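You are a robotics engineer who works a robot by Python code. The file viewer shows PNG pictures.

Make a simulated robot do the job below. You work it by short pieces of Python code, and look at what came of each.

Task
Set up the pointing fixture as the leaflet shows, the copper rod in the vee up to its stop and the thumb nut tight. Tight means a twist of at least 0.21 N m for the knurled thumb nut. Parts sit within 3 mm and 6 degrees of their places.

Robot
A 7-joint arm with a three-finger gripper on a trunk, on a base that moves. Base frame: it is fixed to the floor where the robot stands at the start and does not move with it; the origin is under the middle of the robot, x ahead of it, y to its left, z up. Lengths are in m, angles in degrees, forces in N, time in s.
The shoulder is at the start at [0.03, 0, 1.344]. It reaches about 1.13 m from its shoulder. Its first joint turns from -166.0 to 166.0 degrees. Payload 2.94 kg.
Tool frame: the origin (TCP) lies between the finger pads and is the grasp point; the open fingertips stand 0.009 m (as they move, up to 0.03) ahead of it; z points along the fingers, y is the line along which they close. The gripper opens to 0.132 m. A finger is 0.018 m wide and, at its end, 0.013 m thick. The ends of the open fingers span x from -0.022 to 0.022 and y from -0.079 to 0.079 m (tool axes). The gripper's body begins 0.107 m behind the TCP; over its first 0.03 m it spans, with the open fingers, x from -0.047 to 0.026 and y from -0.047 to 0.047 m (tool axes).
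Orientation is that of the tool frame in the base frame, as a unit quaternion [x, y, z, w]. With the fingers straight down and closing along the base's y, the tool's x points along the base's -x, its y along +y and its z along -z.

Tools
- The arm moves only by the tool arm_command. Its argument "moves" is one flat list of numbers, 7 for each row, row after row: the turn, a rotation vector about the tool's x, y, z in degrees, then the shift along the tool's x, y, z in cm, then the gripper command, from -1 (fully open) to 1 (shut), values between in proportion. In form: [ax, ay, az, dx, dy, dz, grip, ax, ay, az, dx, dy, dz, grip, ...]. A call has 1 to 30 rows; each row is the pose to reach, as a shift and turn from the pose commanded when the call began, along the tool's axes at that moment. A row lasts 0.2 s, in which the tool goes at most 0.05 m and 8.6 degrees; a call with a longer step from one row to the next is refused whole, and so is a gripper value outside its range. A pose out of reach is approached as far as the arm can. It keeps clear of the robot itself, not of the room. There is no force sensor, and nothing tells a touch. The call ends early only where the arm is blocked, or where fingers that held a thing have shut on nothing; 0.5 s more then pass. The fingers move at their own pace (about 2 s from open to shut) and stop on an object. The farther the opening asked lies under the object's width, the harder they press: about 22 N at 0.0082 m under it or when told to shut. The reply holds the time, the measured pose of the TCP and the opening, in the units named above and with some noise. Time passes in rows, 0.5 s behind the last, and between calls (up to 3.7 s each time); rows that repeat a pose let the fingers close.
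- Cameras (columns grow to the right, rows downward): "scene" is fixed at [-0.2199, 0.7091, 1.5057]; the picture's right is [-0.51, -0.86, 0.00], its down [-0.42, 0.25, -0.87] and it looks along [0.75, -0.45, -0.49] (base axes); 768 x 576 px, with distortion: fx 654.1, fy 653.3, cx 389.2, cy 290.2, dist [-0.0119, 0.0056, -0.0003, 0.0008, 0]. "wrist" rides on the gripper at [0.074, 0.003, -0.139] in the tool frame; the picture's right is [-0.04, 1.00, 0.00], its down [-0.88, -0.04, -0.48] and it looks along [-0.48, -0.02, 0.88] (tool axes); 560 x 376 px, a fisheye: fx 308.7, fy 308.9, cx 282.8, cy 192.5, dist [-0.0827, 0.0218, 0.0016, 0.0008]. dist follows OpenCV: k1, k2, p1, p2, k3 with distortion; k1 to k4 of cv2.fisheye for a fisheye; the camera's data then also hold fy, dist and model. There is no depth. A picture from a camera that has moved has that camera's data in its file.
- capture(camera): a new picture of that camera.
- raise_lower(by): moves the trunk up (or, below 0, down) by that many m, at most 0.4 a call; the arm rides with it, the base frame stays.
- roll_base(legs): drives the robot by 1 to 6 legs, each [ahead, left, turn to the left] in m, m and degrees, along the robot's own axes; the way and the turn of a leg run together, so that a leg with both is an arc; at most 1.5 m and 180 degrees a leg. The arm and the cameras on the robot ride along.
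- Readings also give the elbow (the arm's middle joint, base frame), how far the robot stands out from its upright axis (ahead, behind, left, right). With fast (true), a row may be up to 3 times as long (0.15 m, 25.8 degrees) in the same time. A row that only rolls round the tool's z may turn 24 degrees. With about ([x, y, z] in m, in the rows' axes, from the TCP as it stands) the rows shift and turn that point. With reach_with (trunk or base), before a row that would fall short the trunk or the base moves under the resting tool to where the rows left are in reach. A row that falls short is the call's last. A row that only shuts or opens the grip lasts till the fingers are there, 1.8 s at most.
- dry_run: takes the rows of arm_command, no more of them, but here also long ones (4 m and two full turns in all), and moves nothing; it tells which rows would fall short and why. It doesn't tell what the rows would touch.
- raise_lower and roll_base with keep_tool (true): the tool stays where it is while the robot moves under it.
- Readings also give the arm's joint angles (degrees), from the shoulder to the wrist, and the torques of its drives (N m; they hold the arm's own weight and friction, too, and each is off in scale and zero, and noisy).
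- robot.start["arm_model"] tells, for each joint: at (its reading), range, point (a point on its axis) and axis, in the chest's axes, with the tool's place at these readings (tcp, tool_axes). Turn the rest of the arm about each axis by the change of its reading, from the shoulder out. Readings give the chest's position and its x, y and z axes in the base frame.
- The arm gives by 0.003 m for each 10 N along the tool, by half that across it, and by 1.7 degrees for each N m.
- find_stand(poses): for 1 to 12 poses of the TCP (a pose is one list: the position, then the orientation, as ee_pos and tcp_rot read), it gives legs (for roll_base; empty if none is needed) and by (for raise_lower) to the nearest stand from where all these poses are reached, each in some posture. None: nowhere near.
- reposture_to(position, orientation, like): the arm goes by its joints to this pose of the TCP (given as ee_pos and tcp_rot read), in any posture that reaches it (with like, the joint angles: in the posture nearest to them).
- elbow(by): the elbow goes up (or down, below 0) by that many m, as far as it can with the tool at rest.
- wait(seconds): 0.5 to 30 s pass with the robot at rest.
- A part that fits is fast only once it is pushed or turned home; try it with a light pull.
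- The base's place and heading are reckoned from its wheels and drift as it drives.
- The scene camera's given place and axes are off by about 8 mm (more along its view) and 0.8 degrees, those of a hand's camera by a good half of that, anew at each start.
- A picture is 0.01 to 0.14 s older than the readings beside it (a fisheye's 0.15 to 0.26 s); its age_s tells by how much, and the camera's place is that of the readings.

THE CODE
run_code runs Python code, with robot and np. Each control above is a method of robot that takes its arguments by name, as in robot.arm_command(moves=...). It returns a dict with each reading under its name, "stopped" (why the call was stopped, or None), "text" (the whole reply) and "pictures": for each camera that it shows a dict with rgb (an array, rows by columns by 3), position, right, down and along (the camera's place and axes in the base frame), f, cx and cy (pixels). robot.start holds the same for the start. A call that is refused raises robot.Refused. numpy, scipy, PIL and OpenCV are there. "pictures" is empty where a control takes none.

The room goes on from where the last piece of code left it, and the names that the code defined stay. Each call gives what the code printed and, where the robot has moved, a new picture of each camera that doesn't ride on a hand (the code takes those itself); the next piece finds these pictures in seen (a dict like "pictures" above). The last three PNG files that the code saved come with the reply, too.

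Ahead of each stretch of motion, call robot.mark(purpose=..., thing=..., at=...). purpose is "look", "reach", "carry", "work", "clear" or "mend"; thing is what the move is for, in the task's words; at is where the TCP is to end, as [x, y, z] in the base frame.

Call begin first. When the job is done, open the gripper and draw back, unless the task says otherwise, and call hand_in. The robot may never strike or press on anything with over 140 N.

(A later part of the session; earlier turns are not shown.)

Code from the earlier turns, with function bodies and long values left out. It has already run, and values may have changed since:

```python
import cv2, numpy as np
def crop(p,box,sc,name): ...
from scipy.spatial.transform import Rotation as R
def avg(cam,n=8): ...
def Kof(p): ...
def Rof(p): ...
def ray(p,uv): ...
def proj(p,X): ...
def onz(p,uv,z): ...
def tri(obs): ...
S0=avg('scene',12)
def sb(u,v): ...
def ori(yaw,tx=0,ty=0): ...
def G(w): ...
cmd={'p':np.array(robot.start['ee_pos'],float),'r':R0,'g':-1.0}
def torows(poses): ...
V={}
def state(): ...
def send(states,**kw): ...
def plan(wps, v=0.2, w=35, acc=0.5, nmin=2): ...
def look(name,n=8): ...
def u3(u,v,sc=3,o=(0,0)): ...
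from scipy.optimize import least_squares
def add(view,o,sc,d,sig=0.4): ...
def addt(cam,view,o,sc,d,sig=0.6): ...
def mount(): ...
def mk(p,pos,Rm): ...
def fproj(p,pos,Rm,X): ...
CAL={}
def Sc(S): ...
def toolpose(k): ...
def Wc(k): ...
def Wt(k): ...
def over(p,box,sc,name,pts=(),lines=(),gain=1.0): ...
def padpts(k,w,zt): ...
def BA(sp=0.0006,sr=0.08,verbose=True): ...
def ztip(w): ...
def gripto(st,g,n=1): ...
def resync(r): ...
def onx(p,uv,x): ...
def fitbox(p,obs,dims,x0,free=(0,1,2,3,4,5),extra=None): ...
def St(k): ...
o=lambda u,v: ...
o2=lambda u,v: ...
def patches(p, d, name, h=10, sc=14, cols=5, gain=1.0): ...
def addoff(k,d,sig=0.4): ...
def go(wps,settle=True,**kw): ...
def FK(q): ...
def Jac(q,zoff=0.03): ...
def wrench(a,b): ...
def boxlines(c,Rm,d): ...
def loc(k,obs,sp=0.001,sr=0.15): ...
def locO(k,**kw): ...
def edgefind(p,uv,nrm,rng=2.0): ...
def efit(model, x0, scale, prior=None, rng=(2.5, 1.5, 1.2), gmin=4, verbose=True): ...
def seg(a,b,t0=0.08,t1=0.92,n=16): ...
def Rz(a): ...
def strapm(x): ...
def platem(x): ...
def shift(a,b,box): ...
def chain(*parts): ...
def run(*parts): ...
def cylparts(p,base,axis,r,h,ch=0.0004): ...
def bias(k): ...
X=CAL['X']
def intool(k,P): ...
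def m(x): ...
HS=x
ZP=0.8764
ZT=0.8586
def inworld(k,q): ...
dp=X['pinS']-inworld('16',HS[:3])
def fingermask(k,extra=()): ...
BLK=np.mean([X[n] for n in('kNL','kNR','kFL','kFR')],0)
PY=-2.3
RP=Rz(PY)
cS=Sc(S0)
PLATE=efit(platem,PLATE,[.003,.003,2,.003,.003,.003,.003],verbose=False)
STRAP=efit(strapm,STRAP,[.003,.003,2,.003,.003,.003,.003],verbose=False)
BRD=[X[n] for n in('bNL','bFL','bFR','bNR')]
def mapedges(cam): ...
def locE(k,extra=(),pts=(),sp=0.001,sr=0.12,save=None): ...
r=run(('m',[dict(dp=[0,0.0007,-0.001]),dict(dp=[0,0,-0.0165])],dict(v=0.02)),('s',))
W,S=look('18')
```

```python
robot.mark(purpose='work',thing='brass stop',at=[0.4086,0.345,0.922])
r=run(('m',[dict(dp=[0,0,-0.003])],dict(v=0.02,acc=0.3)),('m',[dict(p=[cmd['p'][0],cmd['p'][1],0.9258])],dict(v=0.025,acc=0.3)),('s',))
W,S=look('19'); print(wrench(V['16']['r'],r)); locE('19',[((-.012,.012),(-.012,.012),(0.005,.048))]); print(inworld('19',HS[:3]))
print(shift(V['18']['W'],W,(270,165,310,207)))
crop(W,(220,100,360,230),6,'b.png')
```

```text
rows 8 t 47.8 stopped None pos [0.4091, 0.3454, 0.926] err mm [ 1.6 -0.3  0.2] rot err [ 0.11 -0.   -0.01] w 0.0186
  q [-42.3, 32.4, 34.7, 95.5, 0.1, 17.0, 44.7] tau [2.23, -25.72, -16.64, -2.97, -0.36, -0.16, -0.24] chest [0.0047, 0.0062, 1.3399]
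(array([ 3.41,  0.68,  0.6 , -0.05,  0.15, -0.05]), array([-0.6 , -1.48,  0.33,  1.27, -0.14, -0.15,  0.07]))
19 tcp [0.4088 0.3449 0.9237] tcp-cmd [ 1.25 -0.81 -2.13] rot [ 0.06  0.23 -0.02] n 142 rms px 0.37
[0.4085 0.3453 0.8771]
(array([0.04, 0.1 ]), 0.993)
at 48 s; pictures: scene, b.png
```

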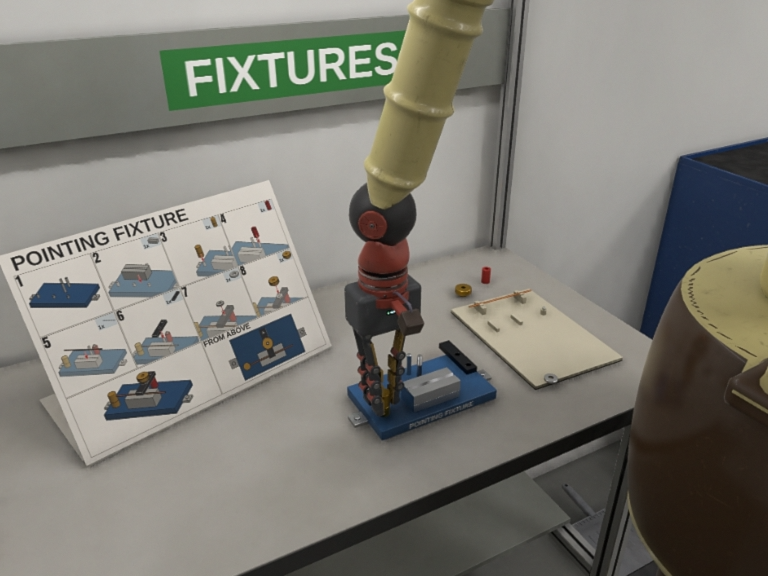

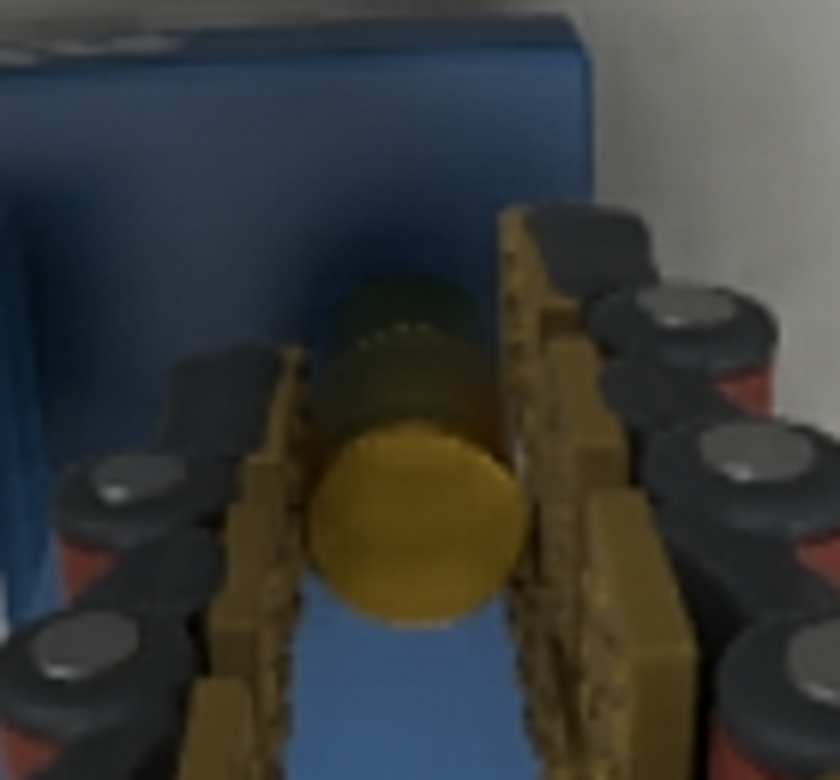

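```python
robot.mark(purpose='clear',thing='brass stop',at=[0.408,0.345,0.97])
r=run(('m',[dict(p=[cmd['p'][0],cmd['p'][1],0.9212])],dict(v=0.025,acc=0.3)),('g',G(0.034)))
robot.mark(purpose='reach',thing='red sleeve',at=[0.6748,-0.0497,0.90])
r=run(('m',[dict(dp=[0,0,0.035]),dict(p=[0.44,0.29,0.995]),dict(p=[0.645,-0.015,0.98],g=G(0.042)),dict(p=[0.674,-0.0497,0.94])],dict(v=0.22)),('s',))
W,S=look('20'); crop(W,(0,0,560,376),3,'a.png'); crop(W,(230,110,350,210),8,'b.png'); locE('20')
```

```text
rows 4 t 49.3 stopped None pos [0.4089, 0.3451, 0.9217] err mm [ 1.4 -0.6  0.5] rot err [ 0.    0.   -0.01] w 0.0341
  q [-42.2, 32.9, 34.8, 95.1, 0.3, 16.8, 44.4] tau [2.48, -26.31, -17.58, -4.14, -0.4, -0.59, -0.23] chest [0.0043, 0.0059, 1.34]
rows 16 t 53.4 stopped None pos [0.6758, -0.0512, 0.9395] err mm [ 1.8 -1.5 -0.5] rot err [ 0.23 -0.    0.11] w 0.0412
  q [4.7, 44.1, 26.6, 76.5, 0.4, 32.4, -2.6] tau [3.3, -31.83, -20.93, -6.8, -0.19, -0.55, -0.26] chest [0.0083, 0.0013, 1.3403]
20 tcp [ 0.6747 -0.0508  0.9375] tcp-cmd [ 0.66 -1.07 -2.53] rot [ 0.12 -0.18  0.  ] n 4 rms px 0.35
at 53 s; pictures: scene, a.png, b.png
```

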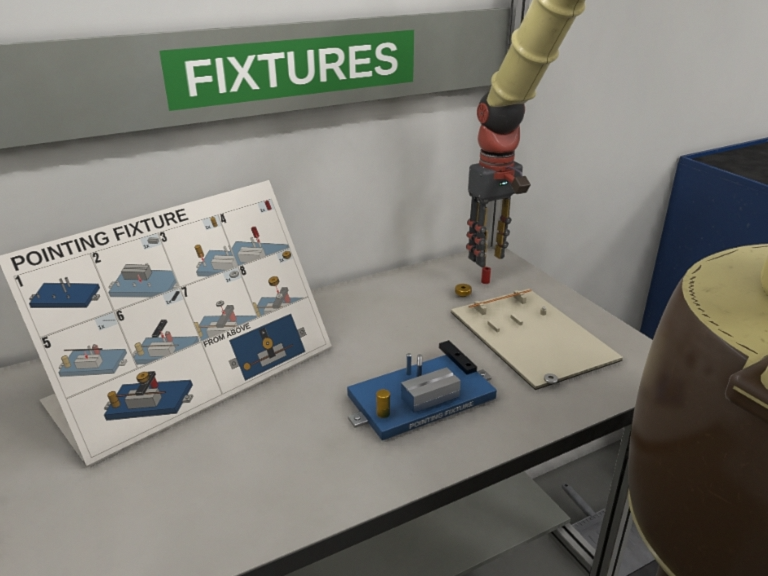

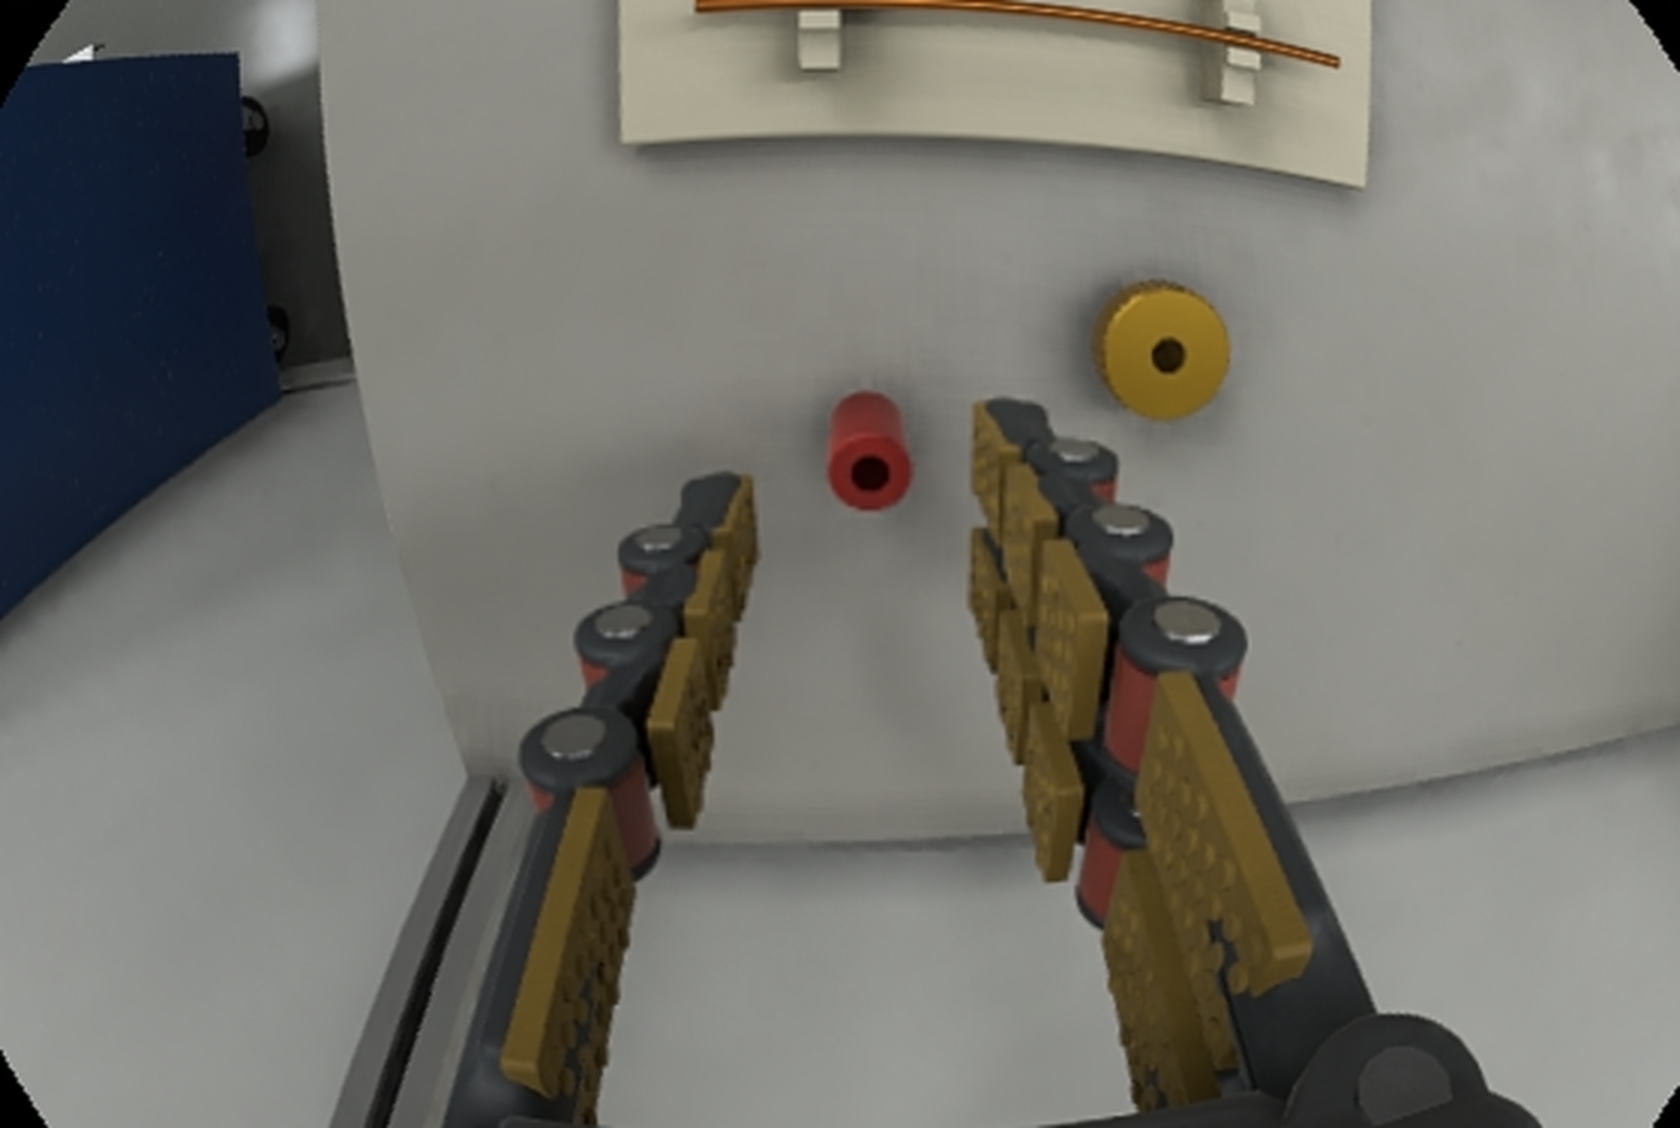

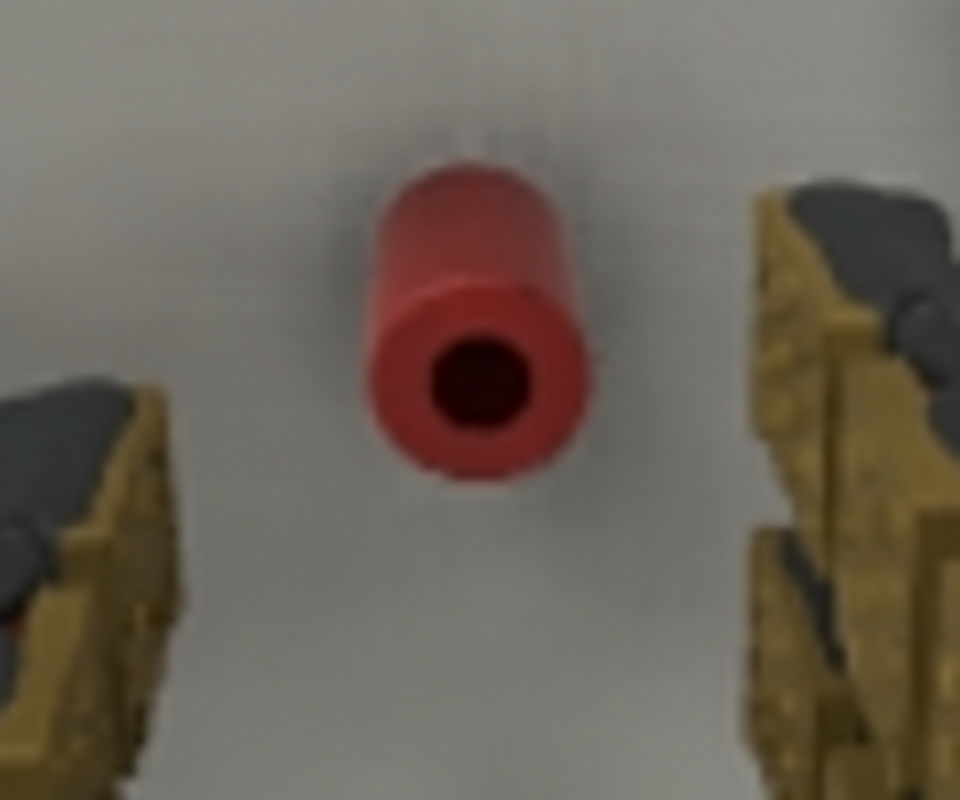

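```python
add('20',(0,0),3,dict(bFR=(622,144),bFL=(1365,187),nut=(1168.5,355),rodL=(1339,63),rodR=(696,7)),0.4); add('20',(230,110),8,dict(red=(481,382)),0.3)
locO('20'); c20=Wc('20')
def m(x):
    a=cylparts(c20,[x[0],x[1],ZT],[0,0,1],x[2],x[3]); b=cylparts(cS,[x[0],x[1],ZT],[0,0,1],x[2],x[3])
    return [(c20,a[k]) for k in('topfar','botnear','s1','s2')]+[(c20,a['arc'](x[3],0,6.1,20,x[4]))]+[(cS,b[k]) for k in('topfar','botnear')]
RED=efit(m,[0.6748,-0.0497,0.009,0.030,0.004],[.003,.003,.002,.003,.001]); print(RED)
assert np.linalg.norm(RED[:2]-[0.6748,-0.0497])<0.0015
tg=np.array([RED[0],RED[1]-0.0005,0.900]); t=tg-bias('20')
robot.mark(purpose='reach',thing='red sleeve',at=list(map(float,tg)))
r=run(('m',[dict(p=t+[0,0,.022]),dict(p=t,g=G(0.034))],dict(v=0.08)),('g',1.0,2))
W,S=look('21'); crop(W,(220,110,360,240),7,'b.png')
```

```text
20 tcp [ 0.6748 -0.0514  0.938 ] tcp-cmd [ 0.7883 -1.7155 -1.9543] rot [ 0.15 -0.18 -0.04] rms 0.71
edge means [(-0.39, 14), (-0.43, 14), (0.6, 10), (-0.79, 10), (0.0, 20), (0.5, 14), (-0.24, 14)] sd [0.0002 0.0001 0.0001 0.0005 0.0001]
[ 0.6747 -0.0497  0.0088  0.0304  0.004 ]
rows 7 t 55.6 stopped None pos [0.6752, -0.0484, 0.902] err mm [1.3 0.1 0. ] rot err [-0.23 -0.22 -0.01] w 0.0169
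  q [4.3, 47.9, 27.2, 74.1, -0.3, 30.3, -1.6] tau [3.7, -30.81, -19.95, -7.24, -0.31, -0.63, -0.22] chest [0.0081, 0.0014, 1.3403]
at 56 s; pictures: scene, b.png
```

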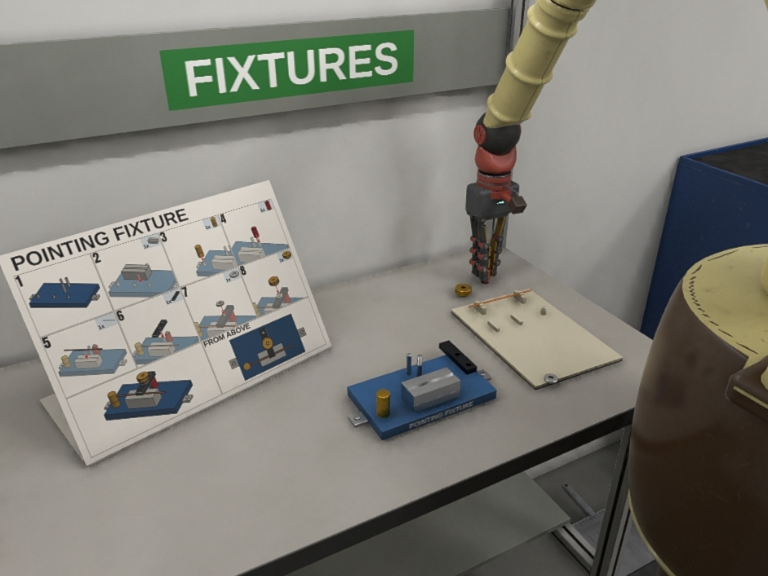

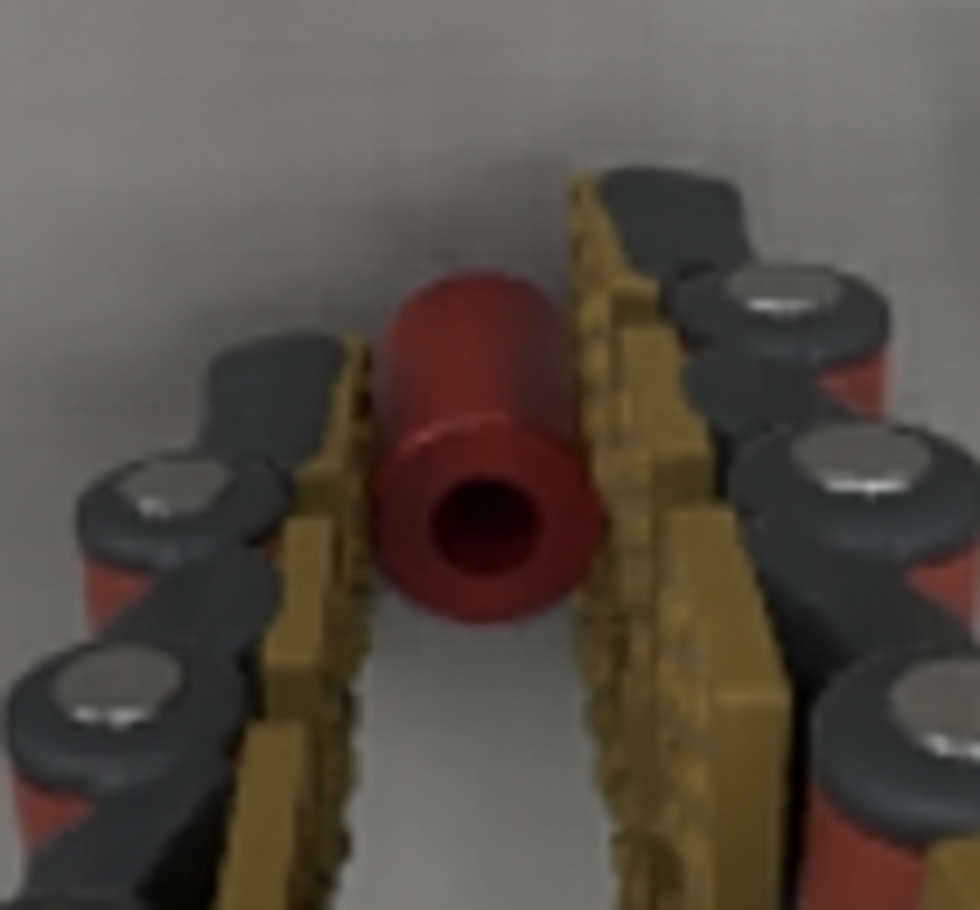

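```python
robot.mark(purpose='carry',thing='red sleeve',at=[0.4714,0.2622,0.919])
t=np.array([0.4714-0.001,0.2622+0.0005,0.9137+0.043+0.006])
r=run(('m',[dict(dp=[-0.002,0.003,0.025]),dict(p=[0.55,0.15,0.99]),dict(p=t+[0,0,0.018]),dict(p=t)],dict(v=0.17,acc=0.7)),('s',))
W,S=look('22'); EX=[((-.011,.011),(-.011,.011),(0.01,.045))]; locE('22',EX,save='a.png')
w_=Wt('22'); s_=St('22')
def m(x):
    ax=[x[3],x[4],-1]; a=cylparts(w_,x[:3],ax,0.0090,0.0302); b=cylparts(s_,x[:3],ax,0.0090,0.0302)
    return [(w_,a[k]) for k in('topfar','botnear')]+[(w_,a['arc'](0.0302,0,6.1,20,0.004))]+[(s_,b['arc'](0,0,1.2,6)),(s_,b['side'](1,.05,.35))]
x=efit(m,[0,0.0005,0.043,0,0],[.002,.002,.002,.03,.03],prior=[.002,.002,.001,.02,.02]); HS=x; print(x*1e3,'post-hole',(X['post']-inworld('22',x[:3]))*1e3)
over(w_,(220,100,360,230),8,'b.png',[intool('22',X['stud'])],[L for p,L in m(x) if p is w_]); over(s_,(375,300,445,390),12,'c.png',[intool('22',X['post'])],[L for p,L in m(x) if p is s_])
```

```text
rows 18 t 60.3 stopped None pos [0.4705, 0.2635, 0.9629] err mm [0.1 0.8 0.2] rot err [ 0.    0.11 -0.12] w 0.0169
  q [-30.6, 27.4, 35.5, 96.1, 0.4, 20.8, 32.7] tau [3.31, -24.98, -18.68, -6.0, -0.36, -0.6, -0.23] chest [0.0056, 0.0046, 1.342]
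22 tcp [0.4708 0.2621 0.9612] tcp-cmd [ 0.42 -0.56 -1.46] rot [ 0.08  0.28 -0.05] n 193 rms px 0.27
edge means [(-0.15, 14), (-0.18, 14), (-0.33, 20), (0.01, 6), (0.32, 10)] sd [0.0002 0.0001 0.0004 0.0053 0.0054]
[  0.4362   0.7927  42.3442 -17.0242 -11.4926] post-hole [ 1.1839 -0.2067 -5.2394]
at 60 s; pictures: scene, a.png, b.png, c.png
```

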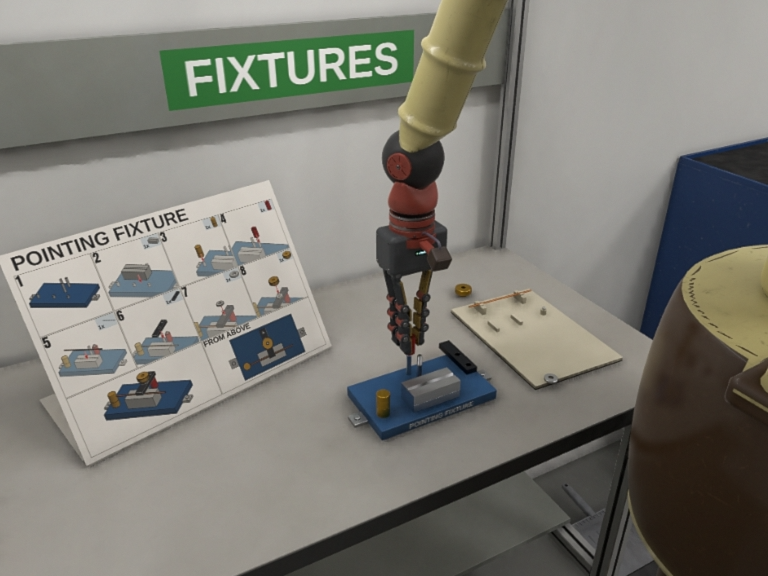

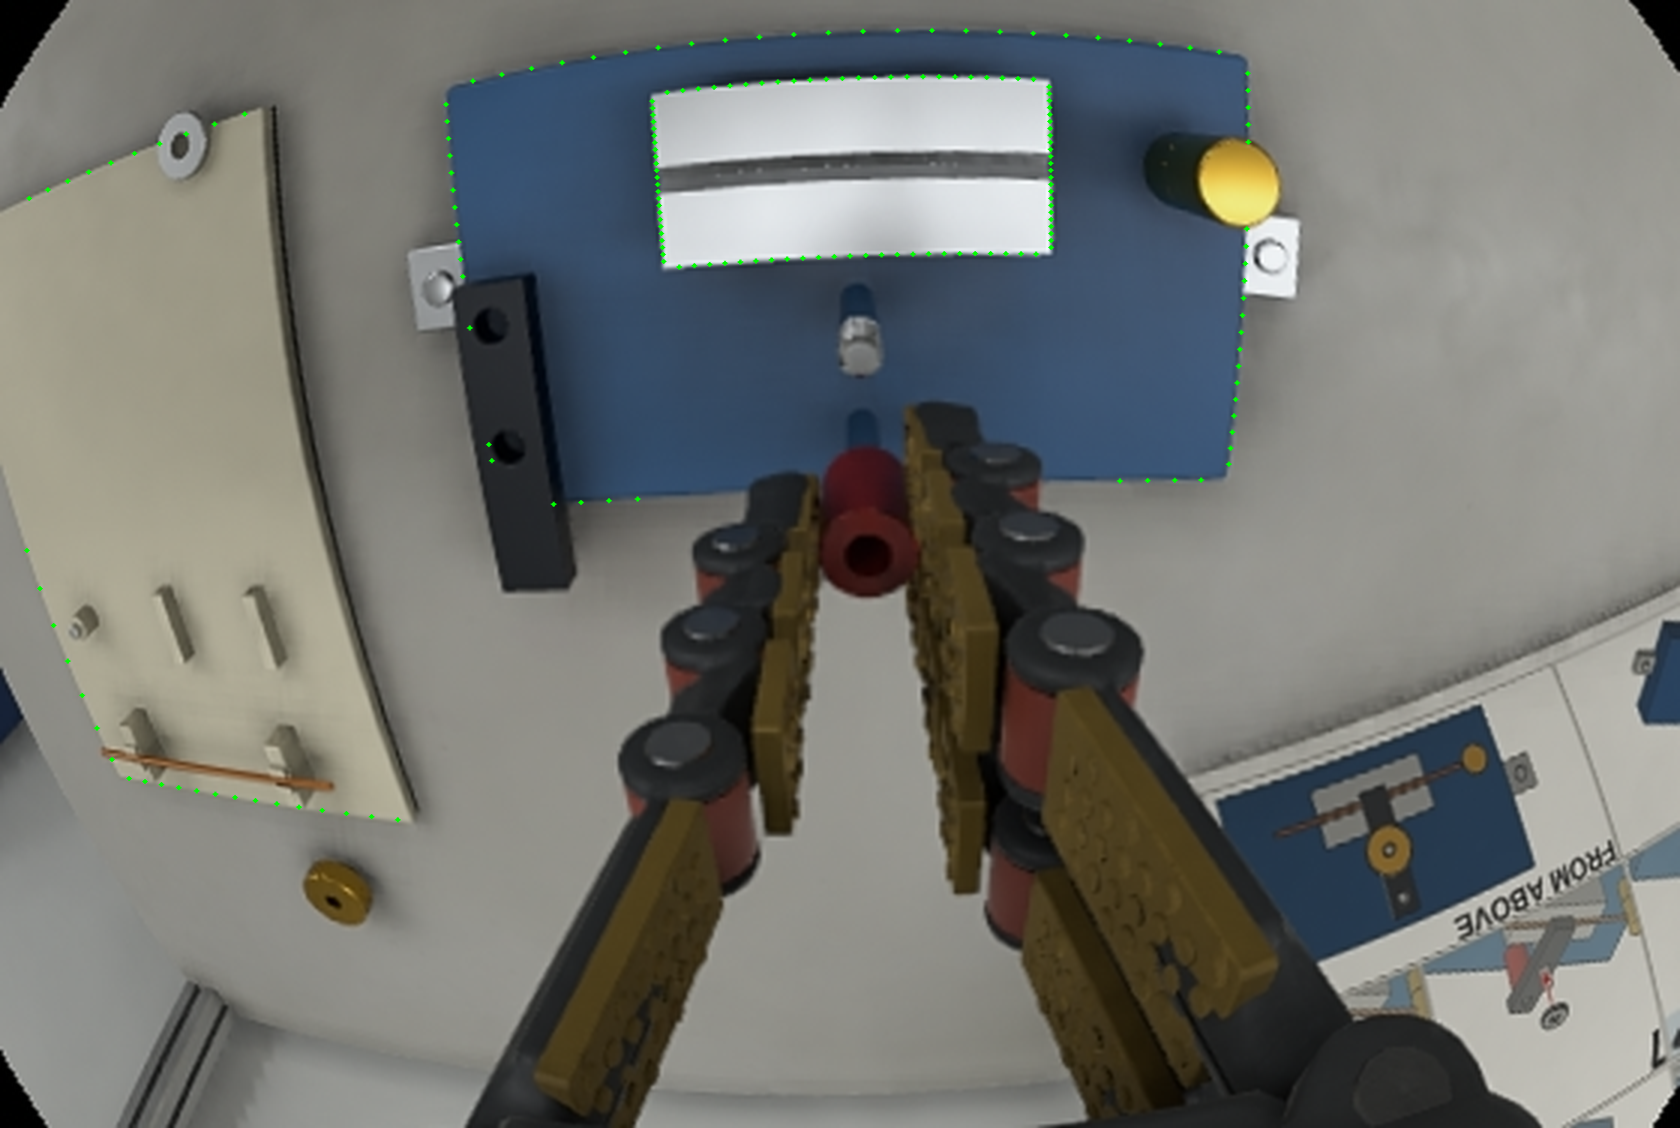

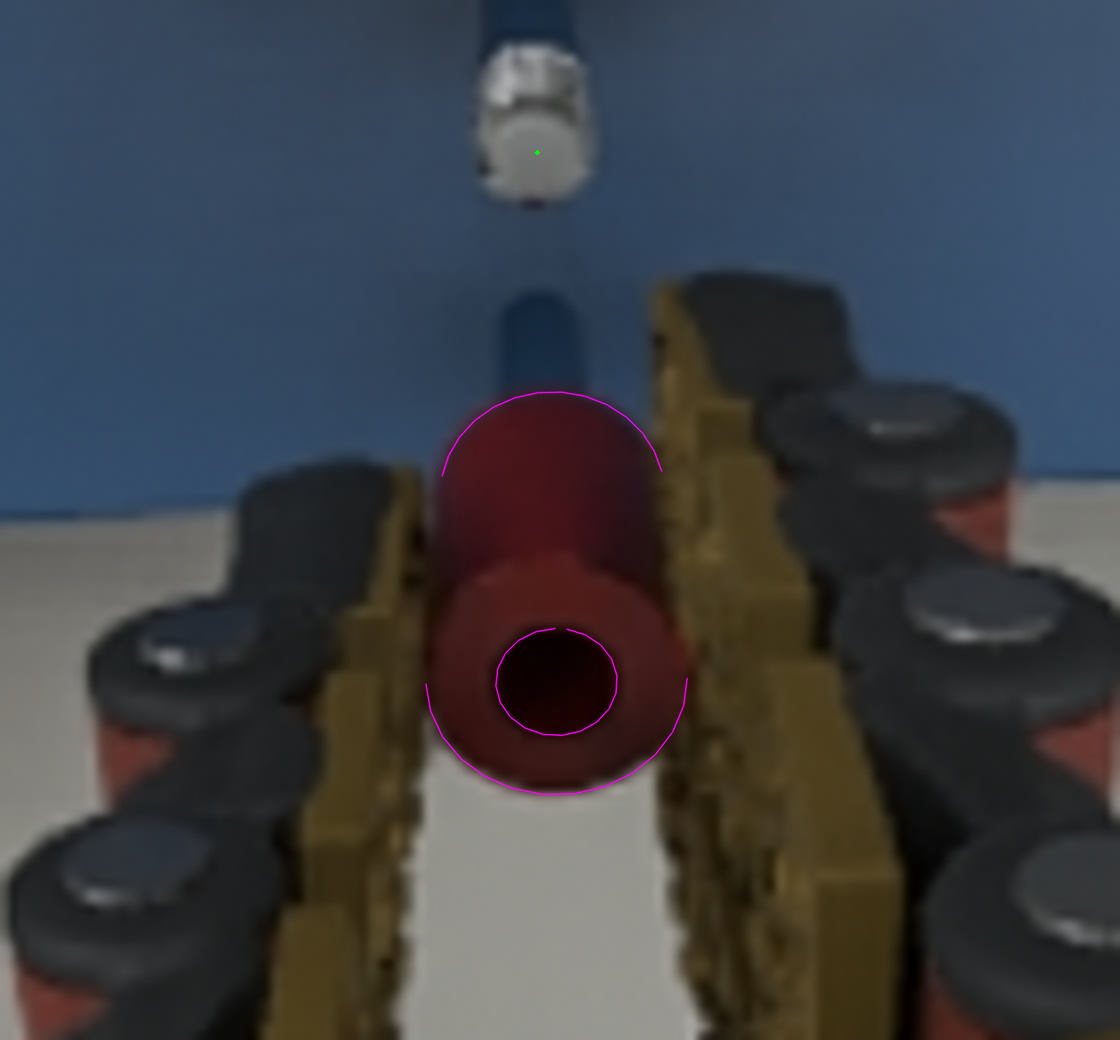

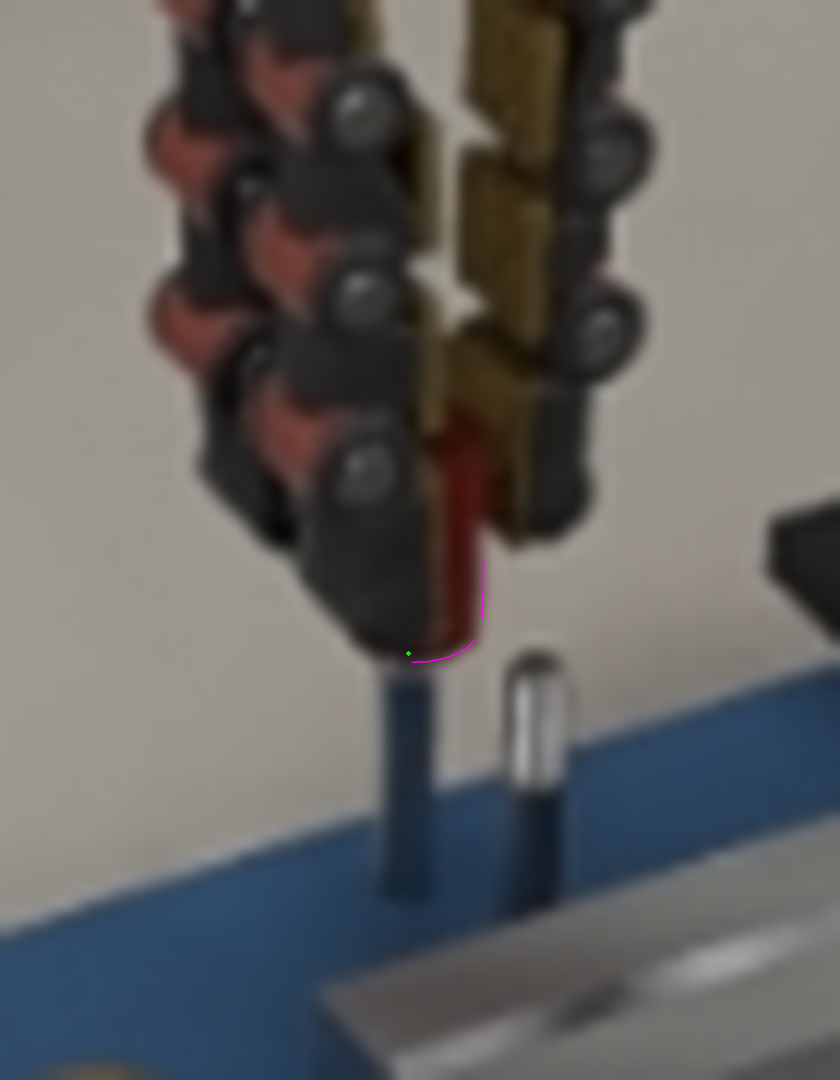

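```python
r=run(('m',[dict(dp=[0.0009,-0.0002,-0.003]),dict(dp=[0,0,-0.009])],dict(v=0.02,acc=0.4)))
W,S=look('23',4); locE('23',EX); f=wrench(V['22']['r'],r); print(f,(X['post']-inworld('23',HS[:3]))*1e3)
if f[0][2]<6 and bias('23')[2]<0.0015:
    r=run(('m',[dict(p=[cmd['p'][0]-0.0002,cmd['p'][1],ZP+HS[2]-0.002])],dict(v=0.035)),('s',))
    W,S=look('24'); locE('24',EX); print(wrench(V['22']['r'],r),inworld('24',HS[:3]))
crop(W,(220,100,360,230),6,'b.png'); crop(S,(375,300,445,400),8,'c.png')
```

```text
rows 6 t 61.6 stopped None pos [0.4723, 0.2629, 0.9512] err mm [1.  0.4 0.5] rot err [0.01 0.34 0.11] w 0.0169
  q [-30.5, 28.8, 35.9, 95.2, 0.6, 20.1, 32.4] tau [4.19, -26.34, -18.87, -5.23, -0.31, -0.88, -0.36] chest [0.0055, 0.0048, 1.342]
23 tcp [0.4719 0.2618 0.9515] tcp-cmd [ 0.58 -0.71  0.76] rot [ 0.14  0.37 -0.05] n 190 rms px 0.32
(array([-0.45,  0.35, -0.15, -0.12,  0.06, -0.06]), array([ 0.67, -1.09,  0.1 ,  1.04,  0.14, -0.11, -0.07])) [0.1879 0.1042 4.5397]
rows 9 t 63.5 stopped None pos [0.4724, 0.264, 0.9202] err mm [1.3 1.5 3.5] rot err [ 0.    0.23 -0.01] w 0.0169
  q [-30.6, 32.3, 36.9, 92.9, 0.5, 17.9, 32.5] tau [3.45, -22.23, -16.61, -5.43, -0.58, -1.82, -0.21] chest [0.0033, 0.005, 1.3401]
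24 tcp [0.4716 0.2621 0.9192] tcp-cmd [ 0.48 -0.41  2.49] rot [-0.05  0.14 -0.05] n 159 rms px 0.32
(array([-3.42, -0.72, 10.67, -0.02,  0.12, -0.02]), array([-0.4 , -1.1 ,  0.11,  1.13, -0.09, -0.12,  0.04])) [0.4711 0.2629 0.8769]
at 64 s; pictures: scene, b.png, c.png
```

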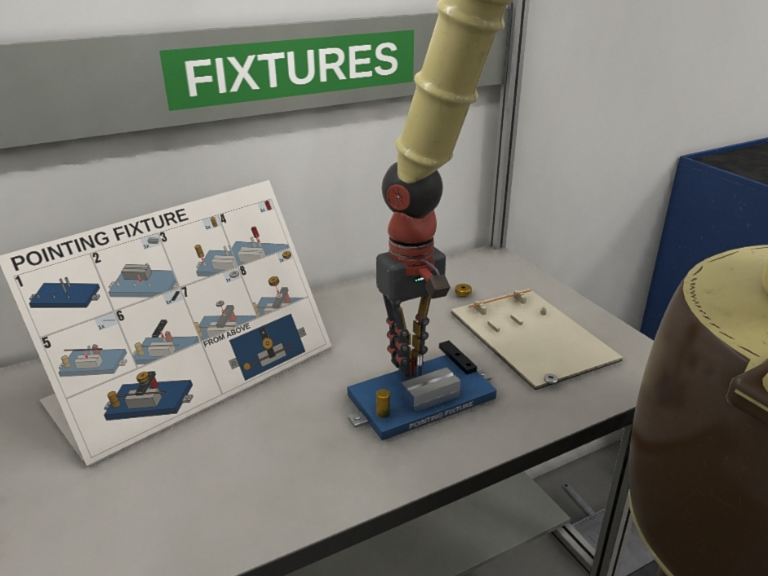

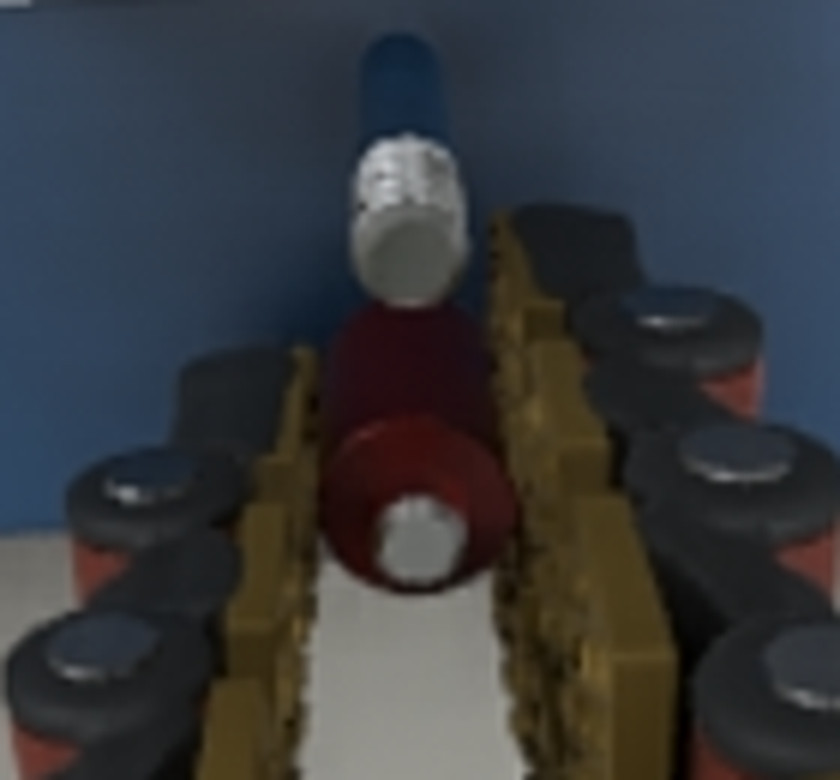

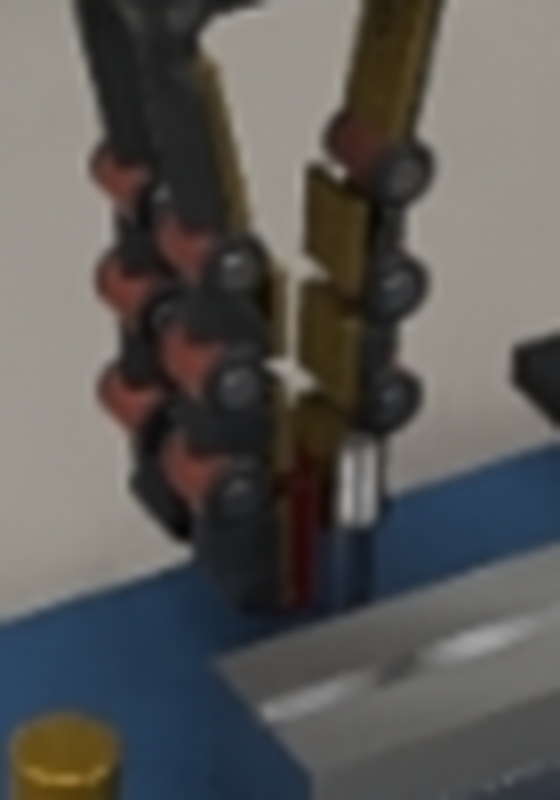

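```python
robot.mark(purpose='clear',thing='red sleeve',at=[0.4714,0.262,0.97])
r=run(('m',[dict(dp=[0,0,0.002])],dict(v=0.03,acc=0.1,nmin=1)),('g',G(0.032)))
rc=(X['rodL']+X['rodR'])/2; d=X['rodL']-X['rodR']; ry=-90-np.degrees(np.arctan2(d[0],d[1])); print(rc,ry)
robot.mark(purpose='reach',thing='copper rod',at=[float(rc[0]),float(rc[1]),0.906])
r=run(('m',[dict(dp=[0,0,0.045]),dict(p=[0.50,0.19,0.99],yaw=-28),dict(p=[rc[0]-0.005,rc[1]+0.015,0.96],yaw=ry+4,g=G(0.024)),dict(p=[rc[0]-0.0007,rc[1]+0.0008,0.933],yaw=ry)],dict(v=0.2,w=40)),('s',))
W,S=look('25'); locE('25',save='a.png'); crop(S,(440,240,560,340),10,'c.png')
```

```text
rows 2 t 64.6 stopped None pos [0.4711, 0.2617, 0.9188] err mm [ 0.  -0.8  0.1] rot err [ 0.    0.23 -0.12] w 0.0317
  q [-30.6, 32.3, 37.0, 93.0, 0.4, 17.7, 32.7] tau [3.14, -25.52, -18.44, -5.13, -0.28, -0.5, -0.25] chest [0.0055, 0.005, 1.3408]
[ 0.5768 -0.0068  0.8809] -94.4570141456174
rows 17 t 68.5 stopped None pos [0.5775, -0.0074, 0.9325] err mm [ 1.4 -1.4 -0.5] rot err [0.01 0.16 0.16] w 0.0226
  q [0.9, 33.5, 35.1, 89.2, 0.2, 21.9, 93.3] tau [2.73, -26.89, -18.4, -6.2, -0.42, -0.78, -0.22] chest [0.0077, 0.0009, 1.3408]
25 tcp [ 0.5765 -0.0078  0.931 ] tcp-cmd [ 0.43 -1.72 -1.96] rot [0.03 0.02 0.11] n 41 rms px 0.21
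at 68 s; pictures: scene, a.png, c.png
```

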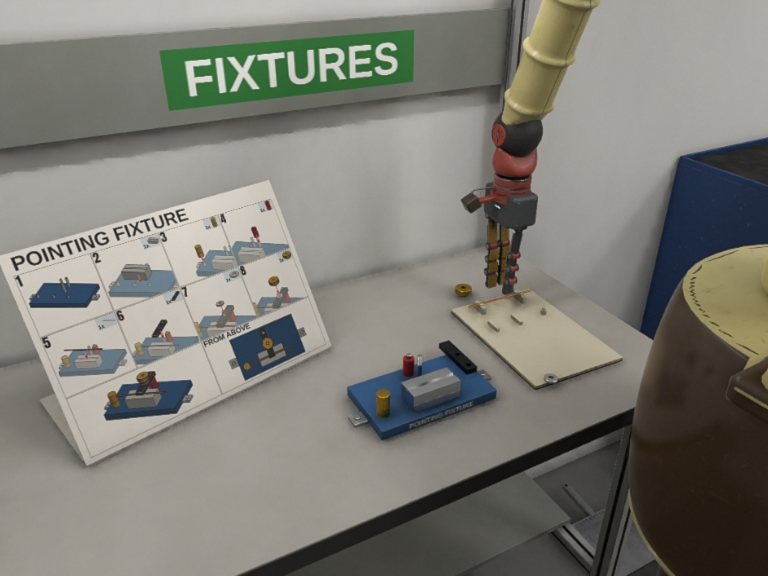

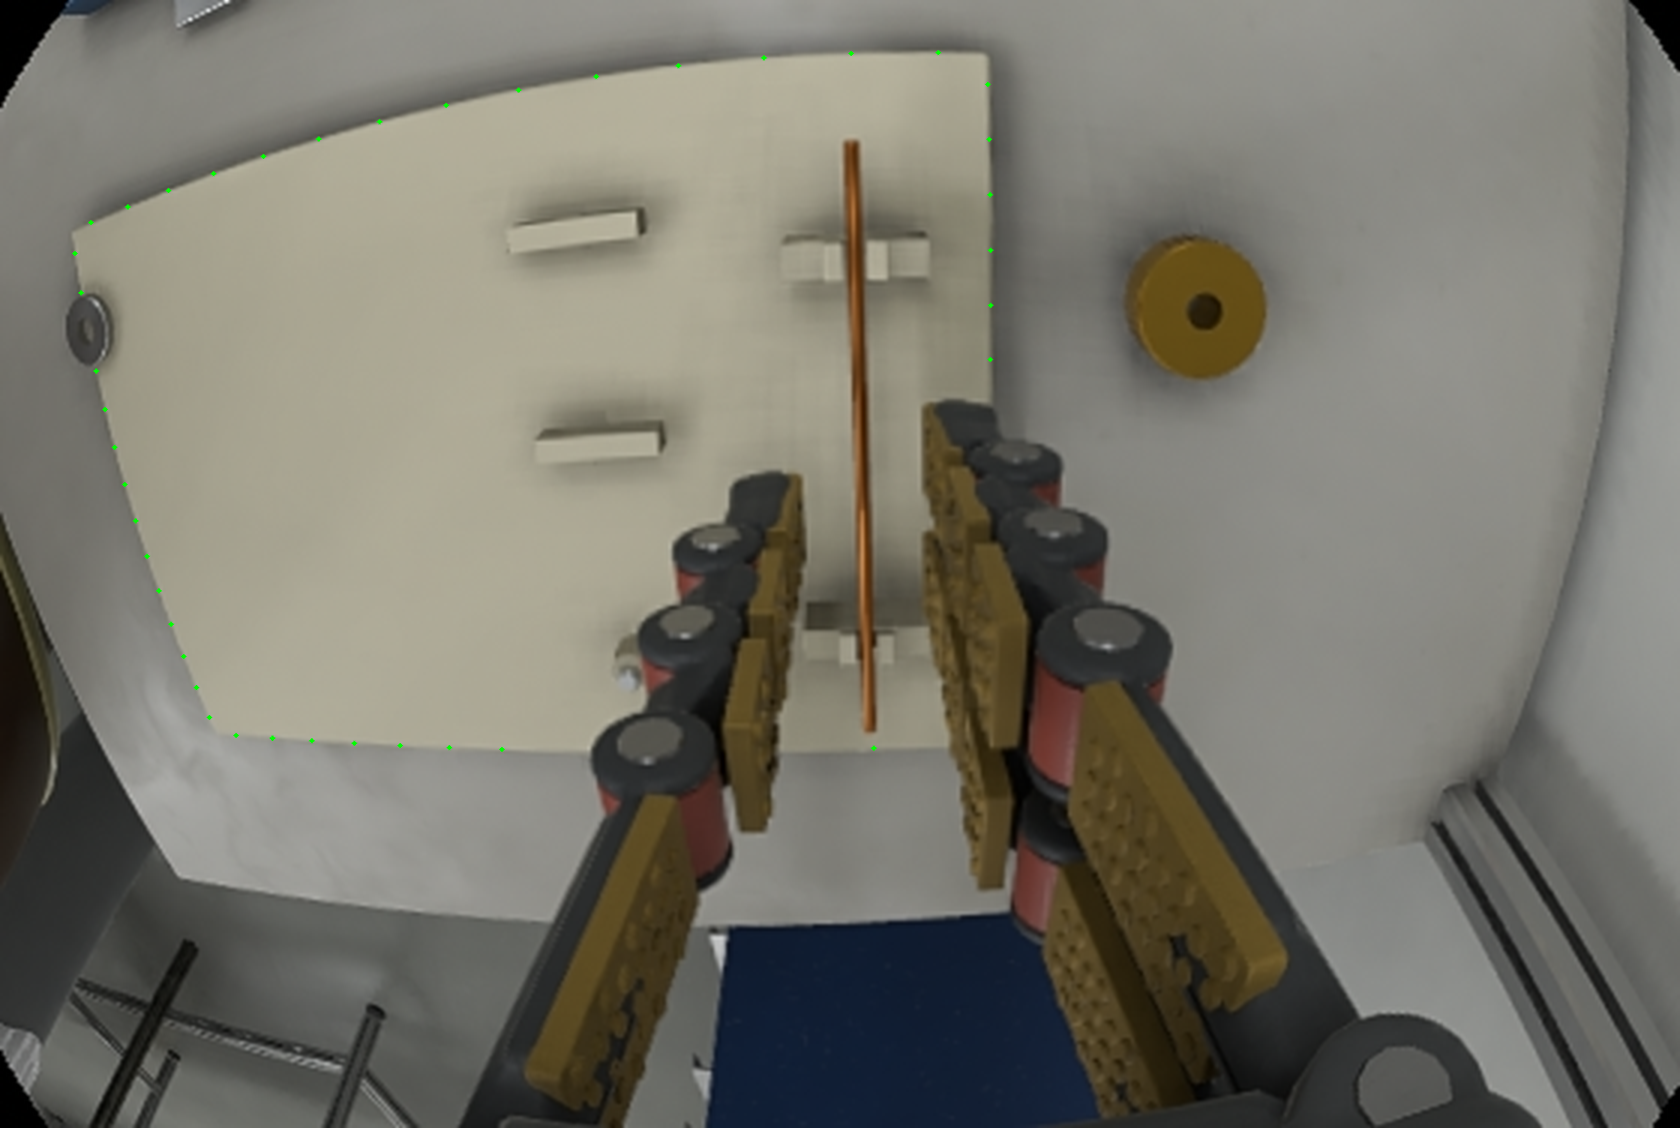

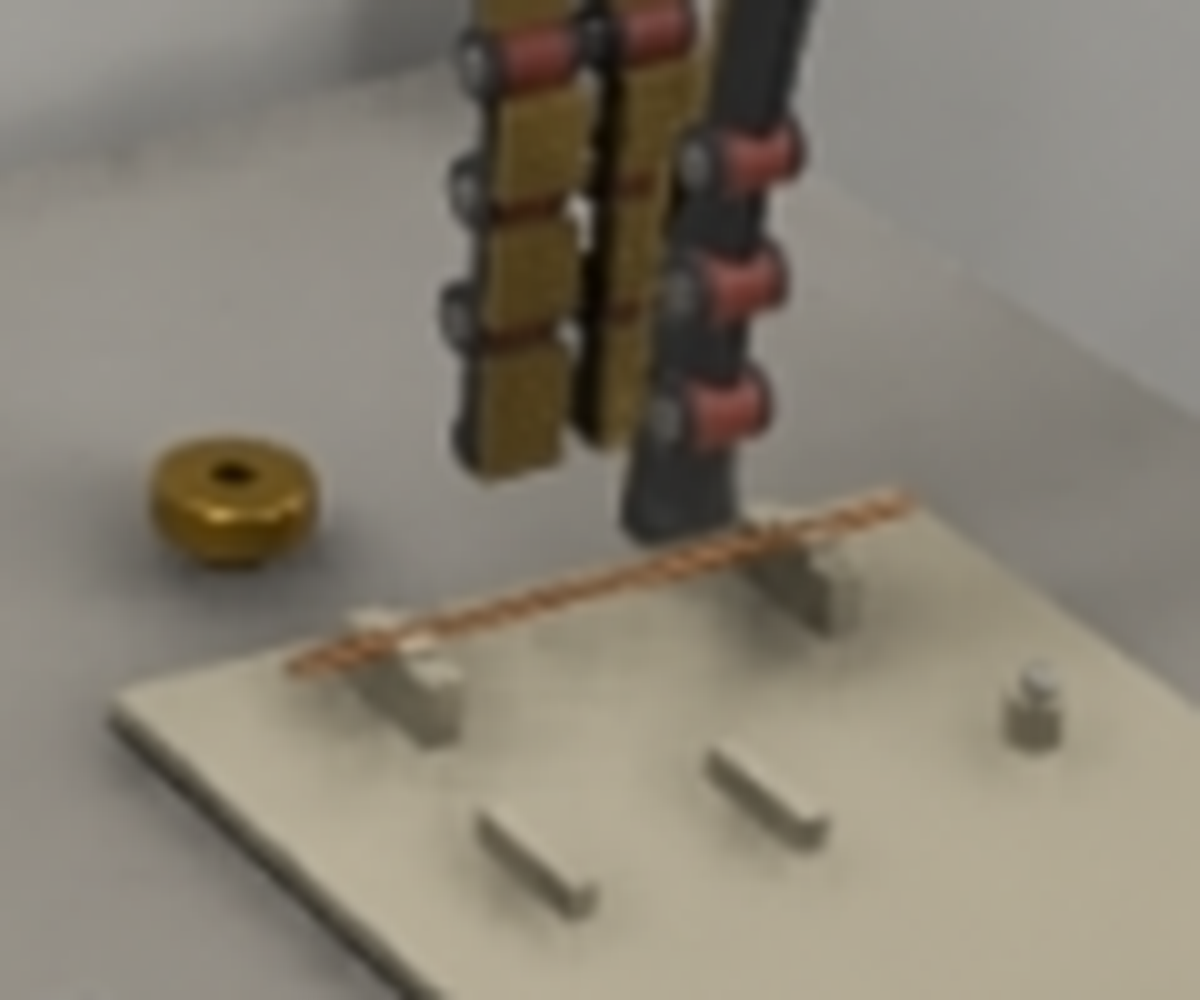

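```python
add('25',(0,0),3,dict(bFL=(988,54),bNL=(72,233),bNR=(216,734),nut=(1205,311.5),rodL=(851,141),rodR=(870,729),washer=(86,328),peg=(628,681)),0.5)
addt('S','25',(440,240),10,{('f1',1,0):(479,484),('f1',-1,0):(563,463),('f2',1,0):(603,452)},0.5)
add('22',(0,0),3,dict(plFR=(446,89),plFL=(1248,57),plBL=(1228,480),kNR=(651.5,95),kNL=(1050,80),kFL=(1051.5,253.5),kFR=(663.5,268),h1=(490,325),h2=(507,446),washer=(180,146),bNL=(263,107),bFL=(410,822),nut=(334,902),sN2=(502,591),sN1=(567,590)),0.5); add('22',(220,100),8,dict(stud=(537,153)))
BA(sp=0.0009,sr=0.11,verbose=False); X=CAL['X']
for n in('rodL','rodR','stud','post','h1','h2','washer','nut','kNL','kNR','kFL','kFR','pinS','bNL','plFR','plFRb'): print(n,X[n])
print(intool('25',X['rodL'])*1e3,intool('25',X['rodR'])*1e3,bias('25'))
crop(V['25']['W'],(230,30,350,260),6,'a.png')
```

```text
cost 90.5941487590346 n 618 217
  res 1 vBNR [-1.22 -0.19]
  res 14 plFR [1.04 0.81]
  res 22 bFL [ 0.9  -0.26]
  res 4 peg [-1.02 -0.45]
  tres S 2 t 1 0 [ 0.84 -0.46]
  tres W 1 f1 -1 1 [0.84 0.17]
scene [-0.0117  0.0031 -0.0027] [0.2358 0.286  0.1925] wrist [ 0.0004 -0.003   0.0072] [-0.1166 -0.3609 -0.3378] sd [0.0004 0.0002 0.0007] [0.0648 0.0825 0.0558]
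geo [0.0089 0.013  0.0243 0.0015 0.0004] {'0': array([0.132 , 0.0089]), '1': array([0.1072, 0.0196]), '2': array([0.1072, 0.0197]), '25': array([0.0226, 0.0294])}
rodL [0.5825 0.0632 0.8812]
rodR [ 0.5716 -0.0761  0.8814]
stud [0.4398 0.2641 0.9317]
post [0.4717 0.263  0.9139]
h1 [0.433  0.1753 0.8856]
h2 [0.4651 0.1734 0.8855]
washer [0.3567 0.0692 0.8692]
nut [0.6559 0.0212 0.8746]
kNL [0.3885 0.3066 0.9057]
kNR [0.3852 0.2264 0.9057]
kFL [0.4263 0.305  0.9057]
kFR [0.4233 0.2249 0.9058]
pinS [0.4086 0.3459 0.8921]
bNL [0.3553 0.1007 0.8643]
plFR [0.3701 0.1674 0.8744]
plFRb [0.3694 0.168  0.8588]
[70.6873  0.3049 50.7921] [-69.0507  -0.0311  50.6009] [ 0.0007 -0.0012 -0.001 ]
at 68 s; pictures: a.png
```

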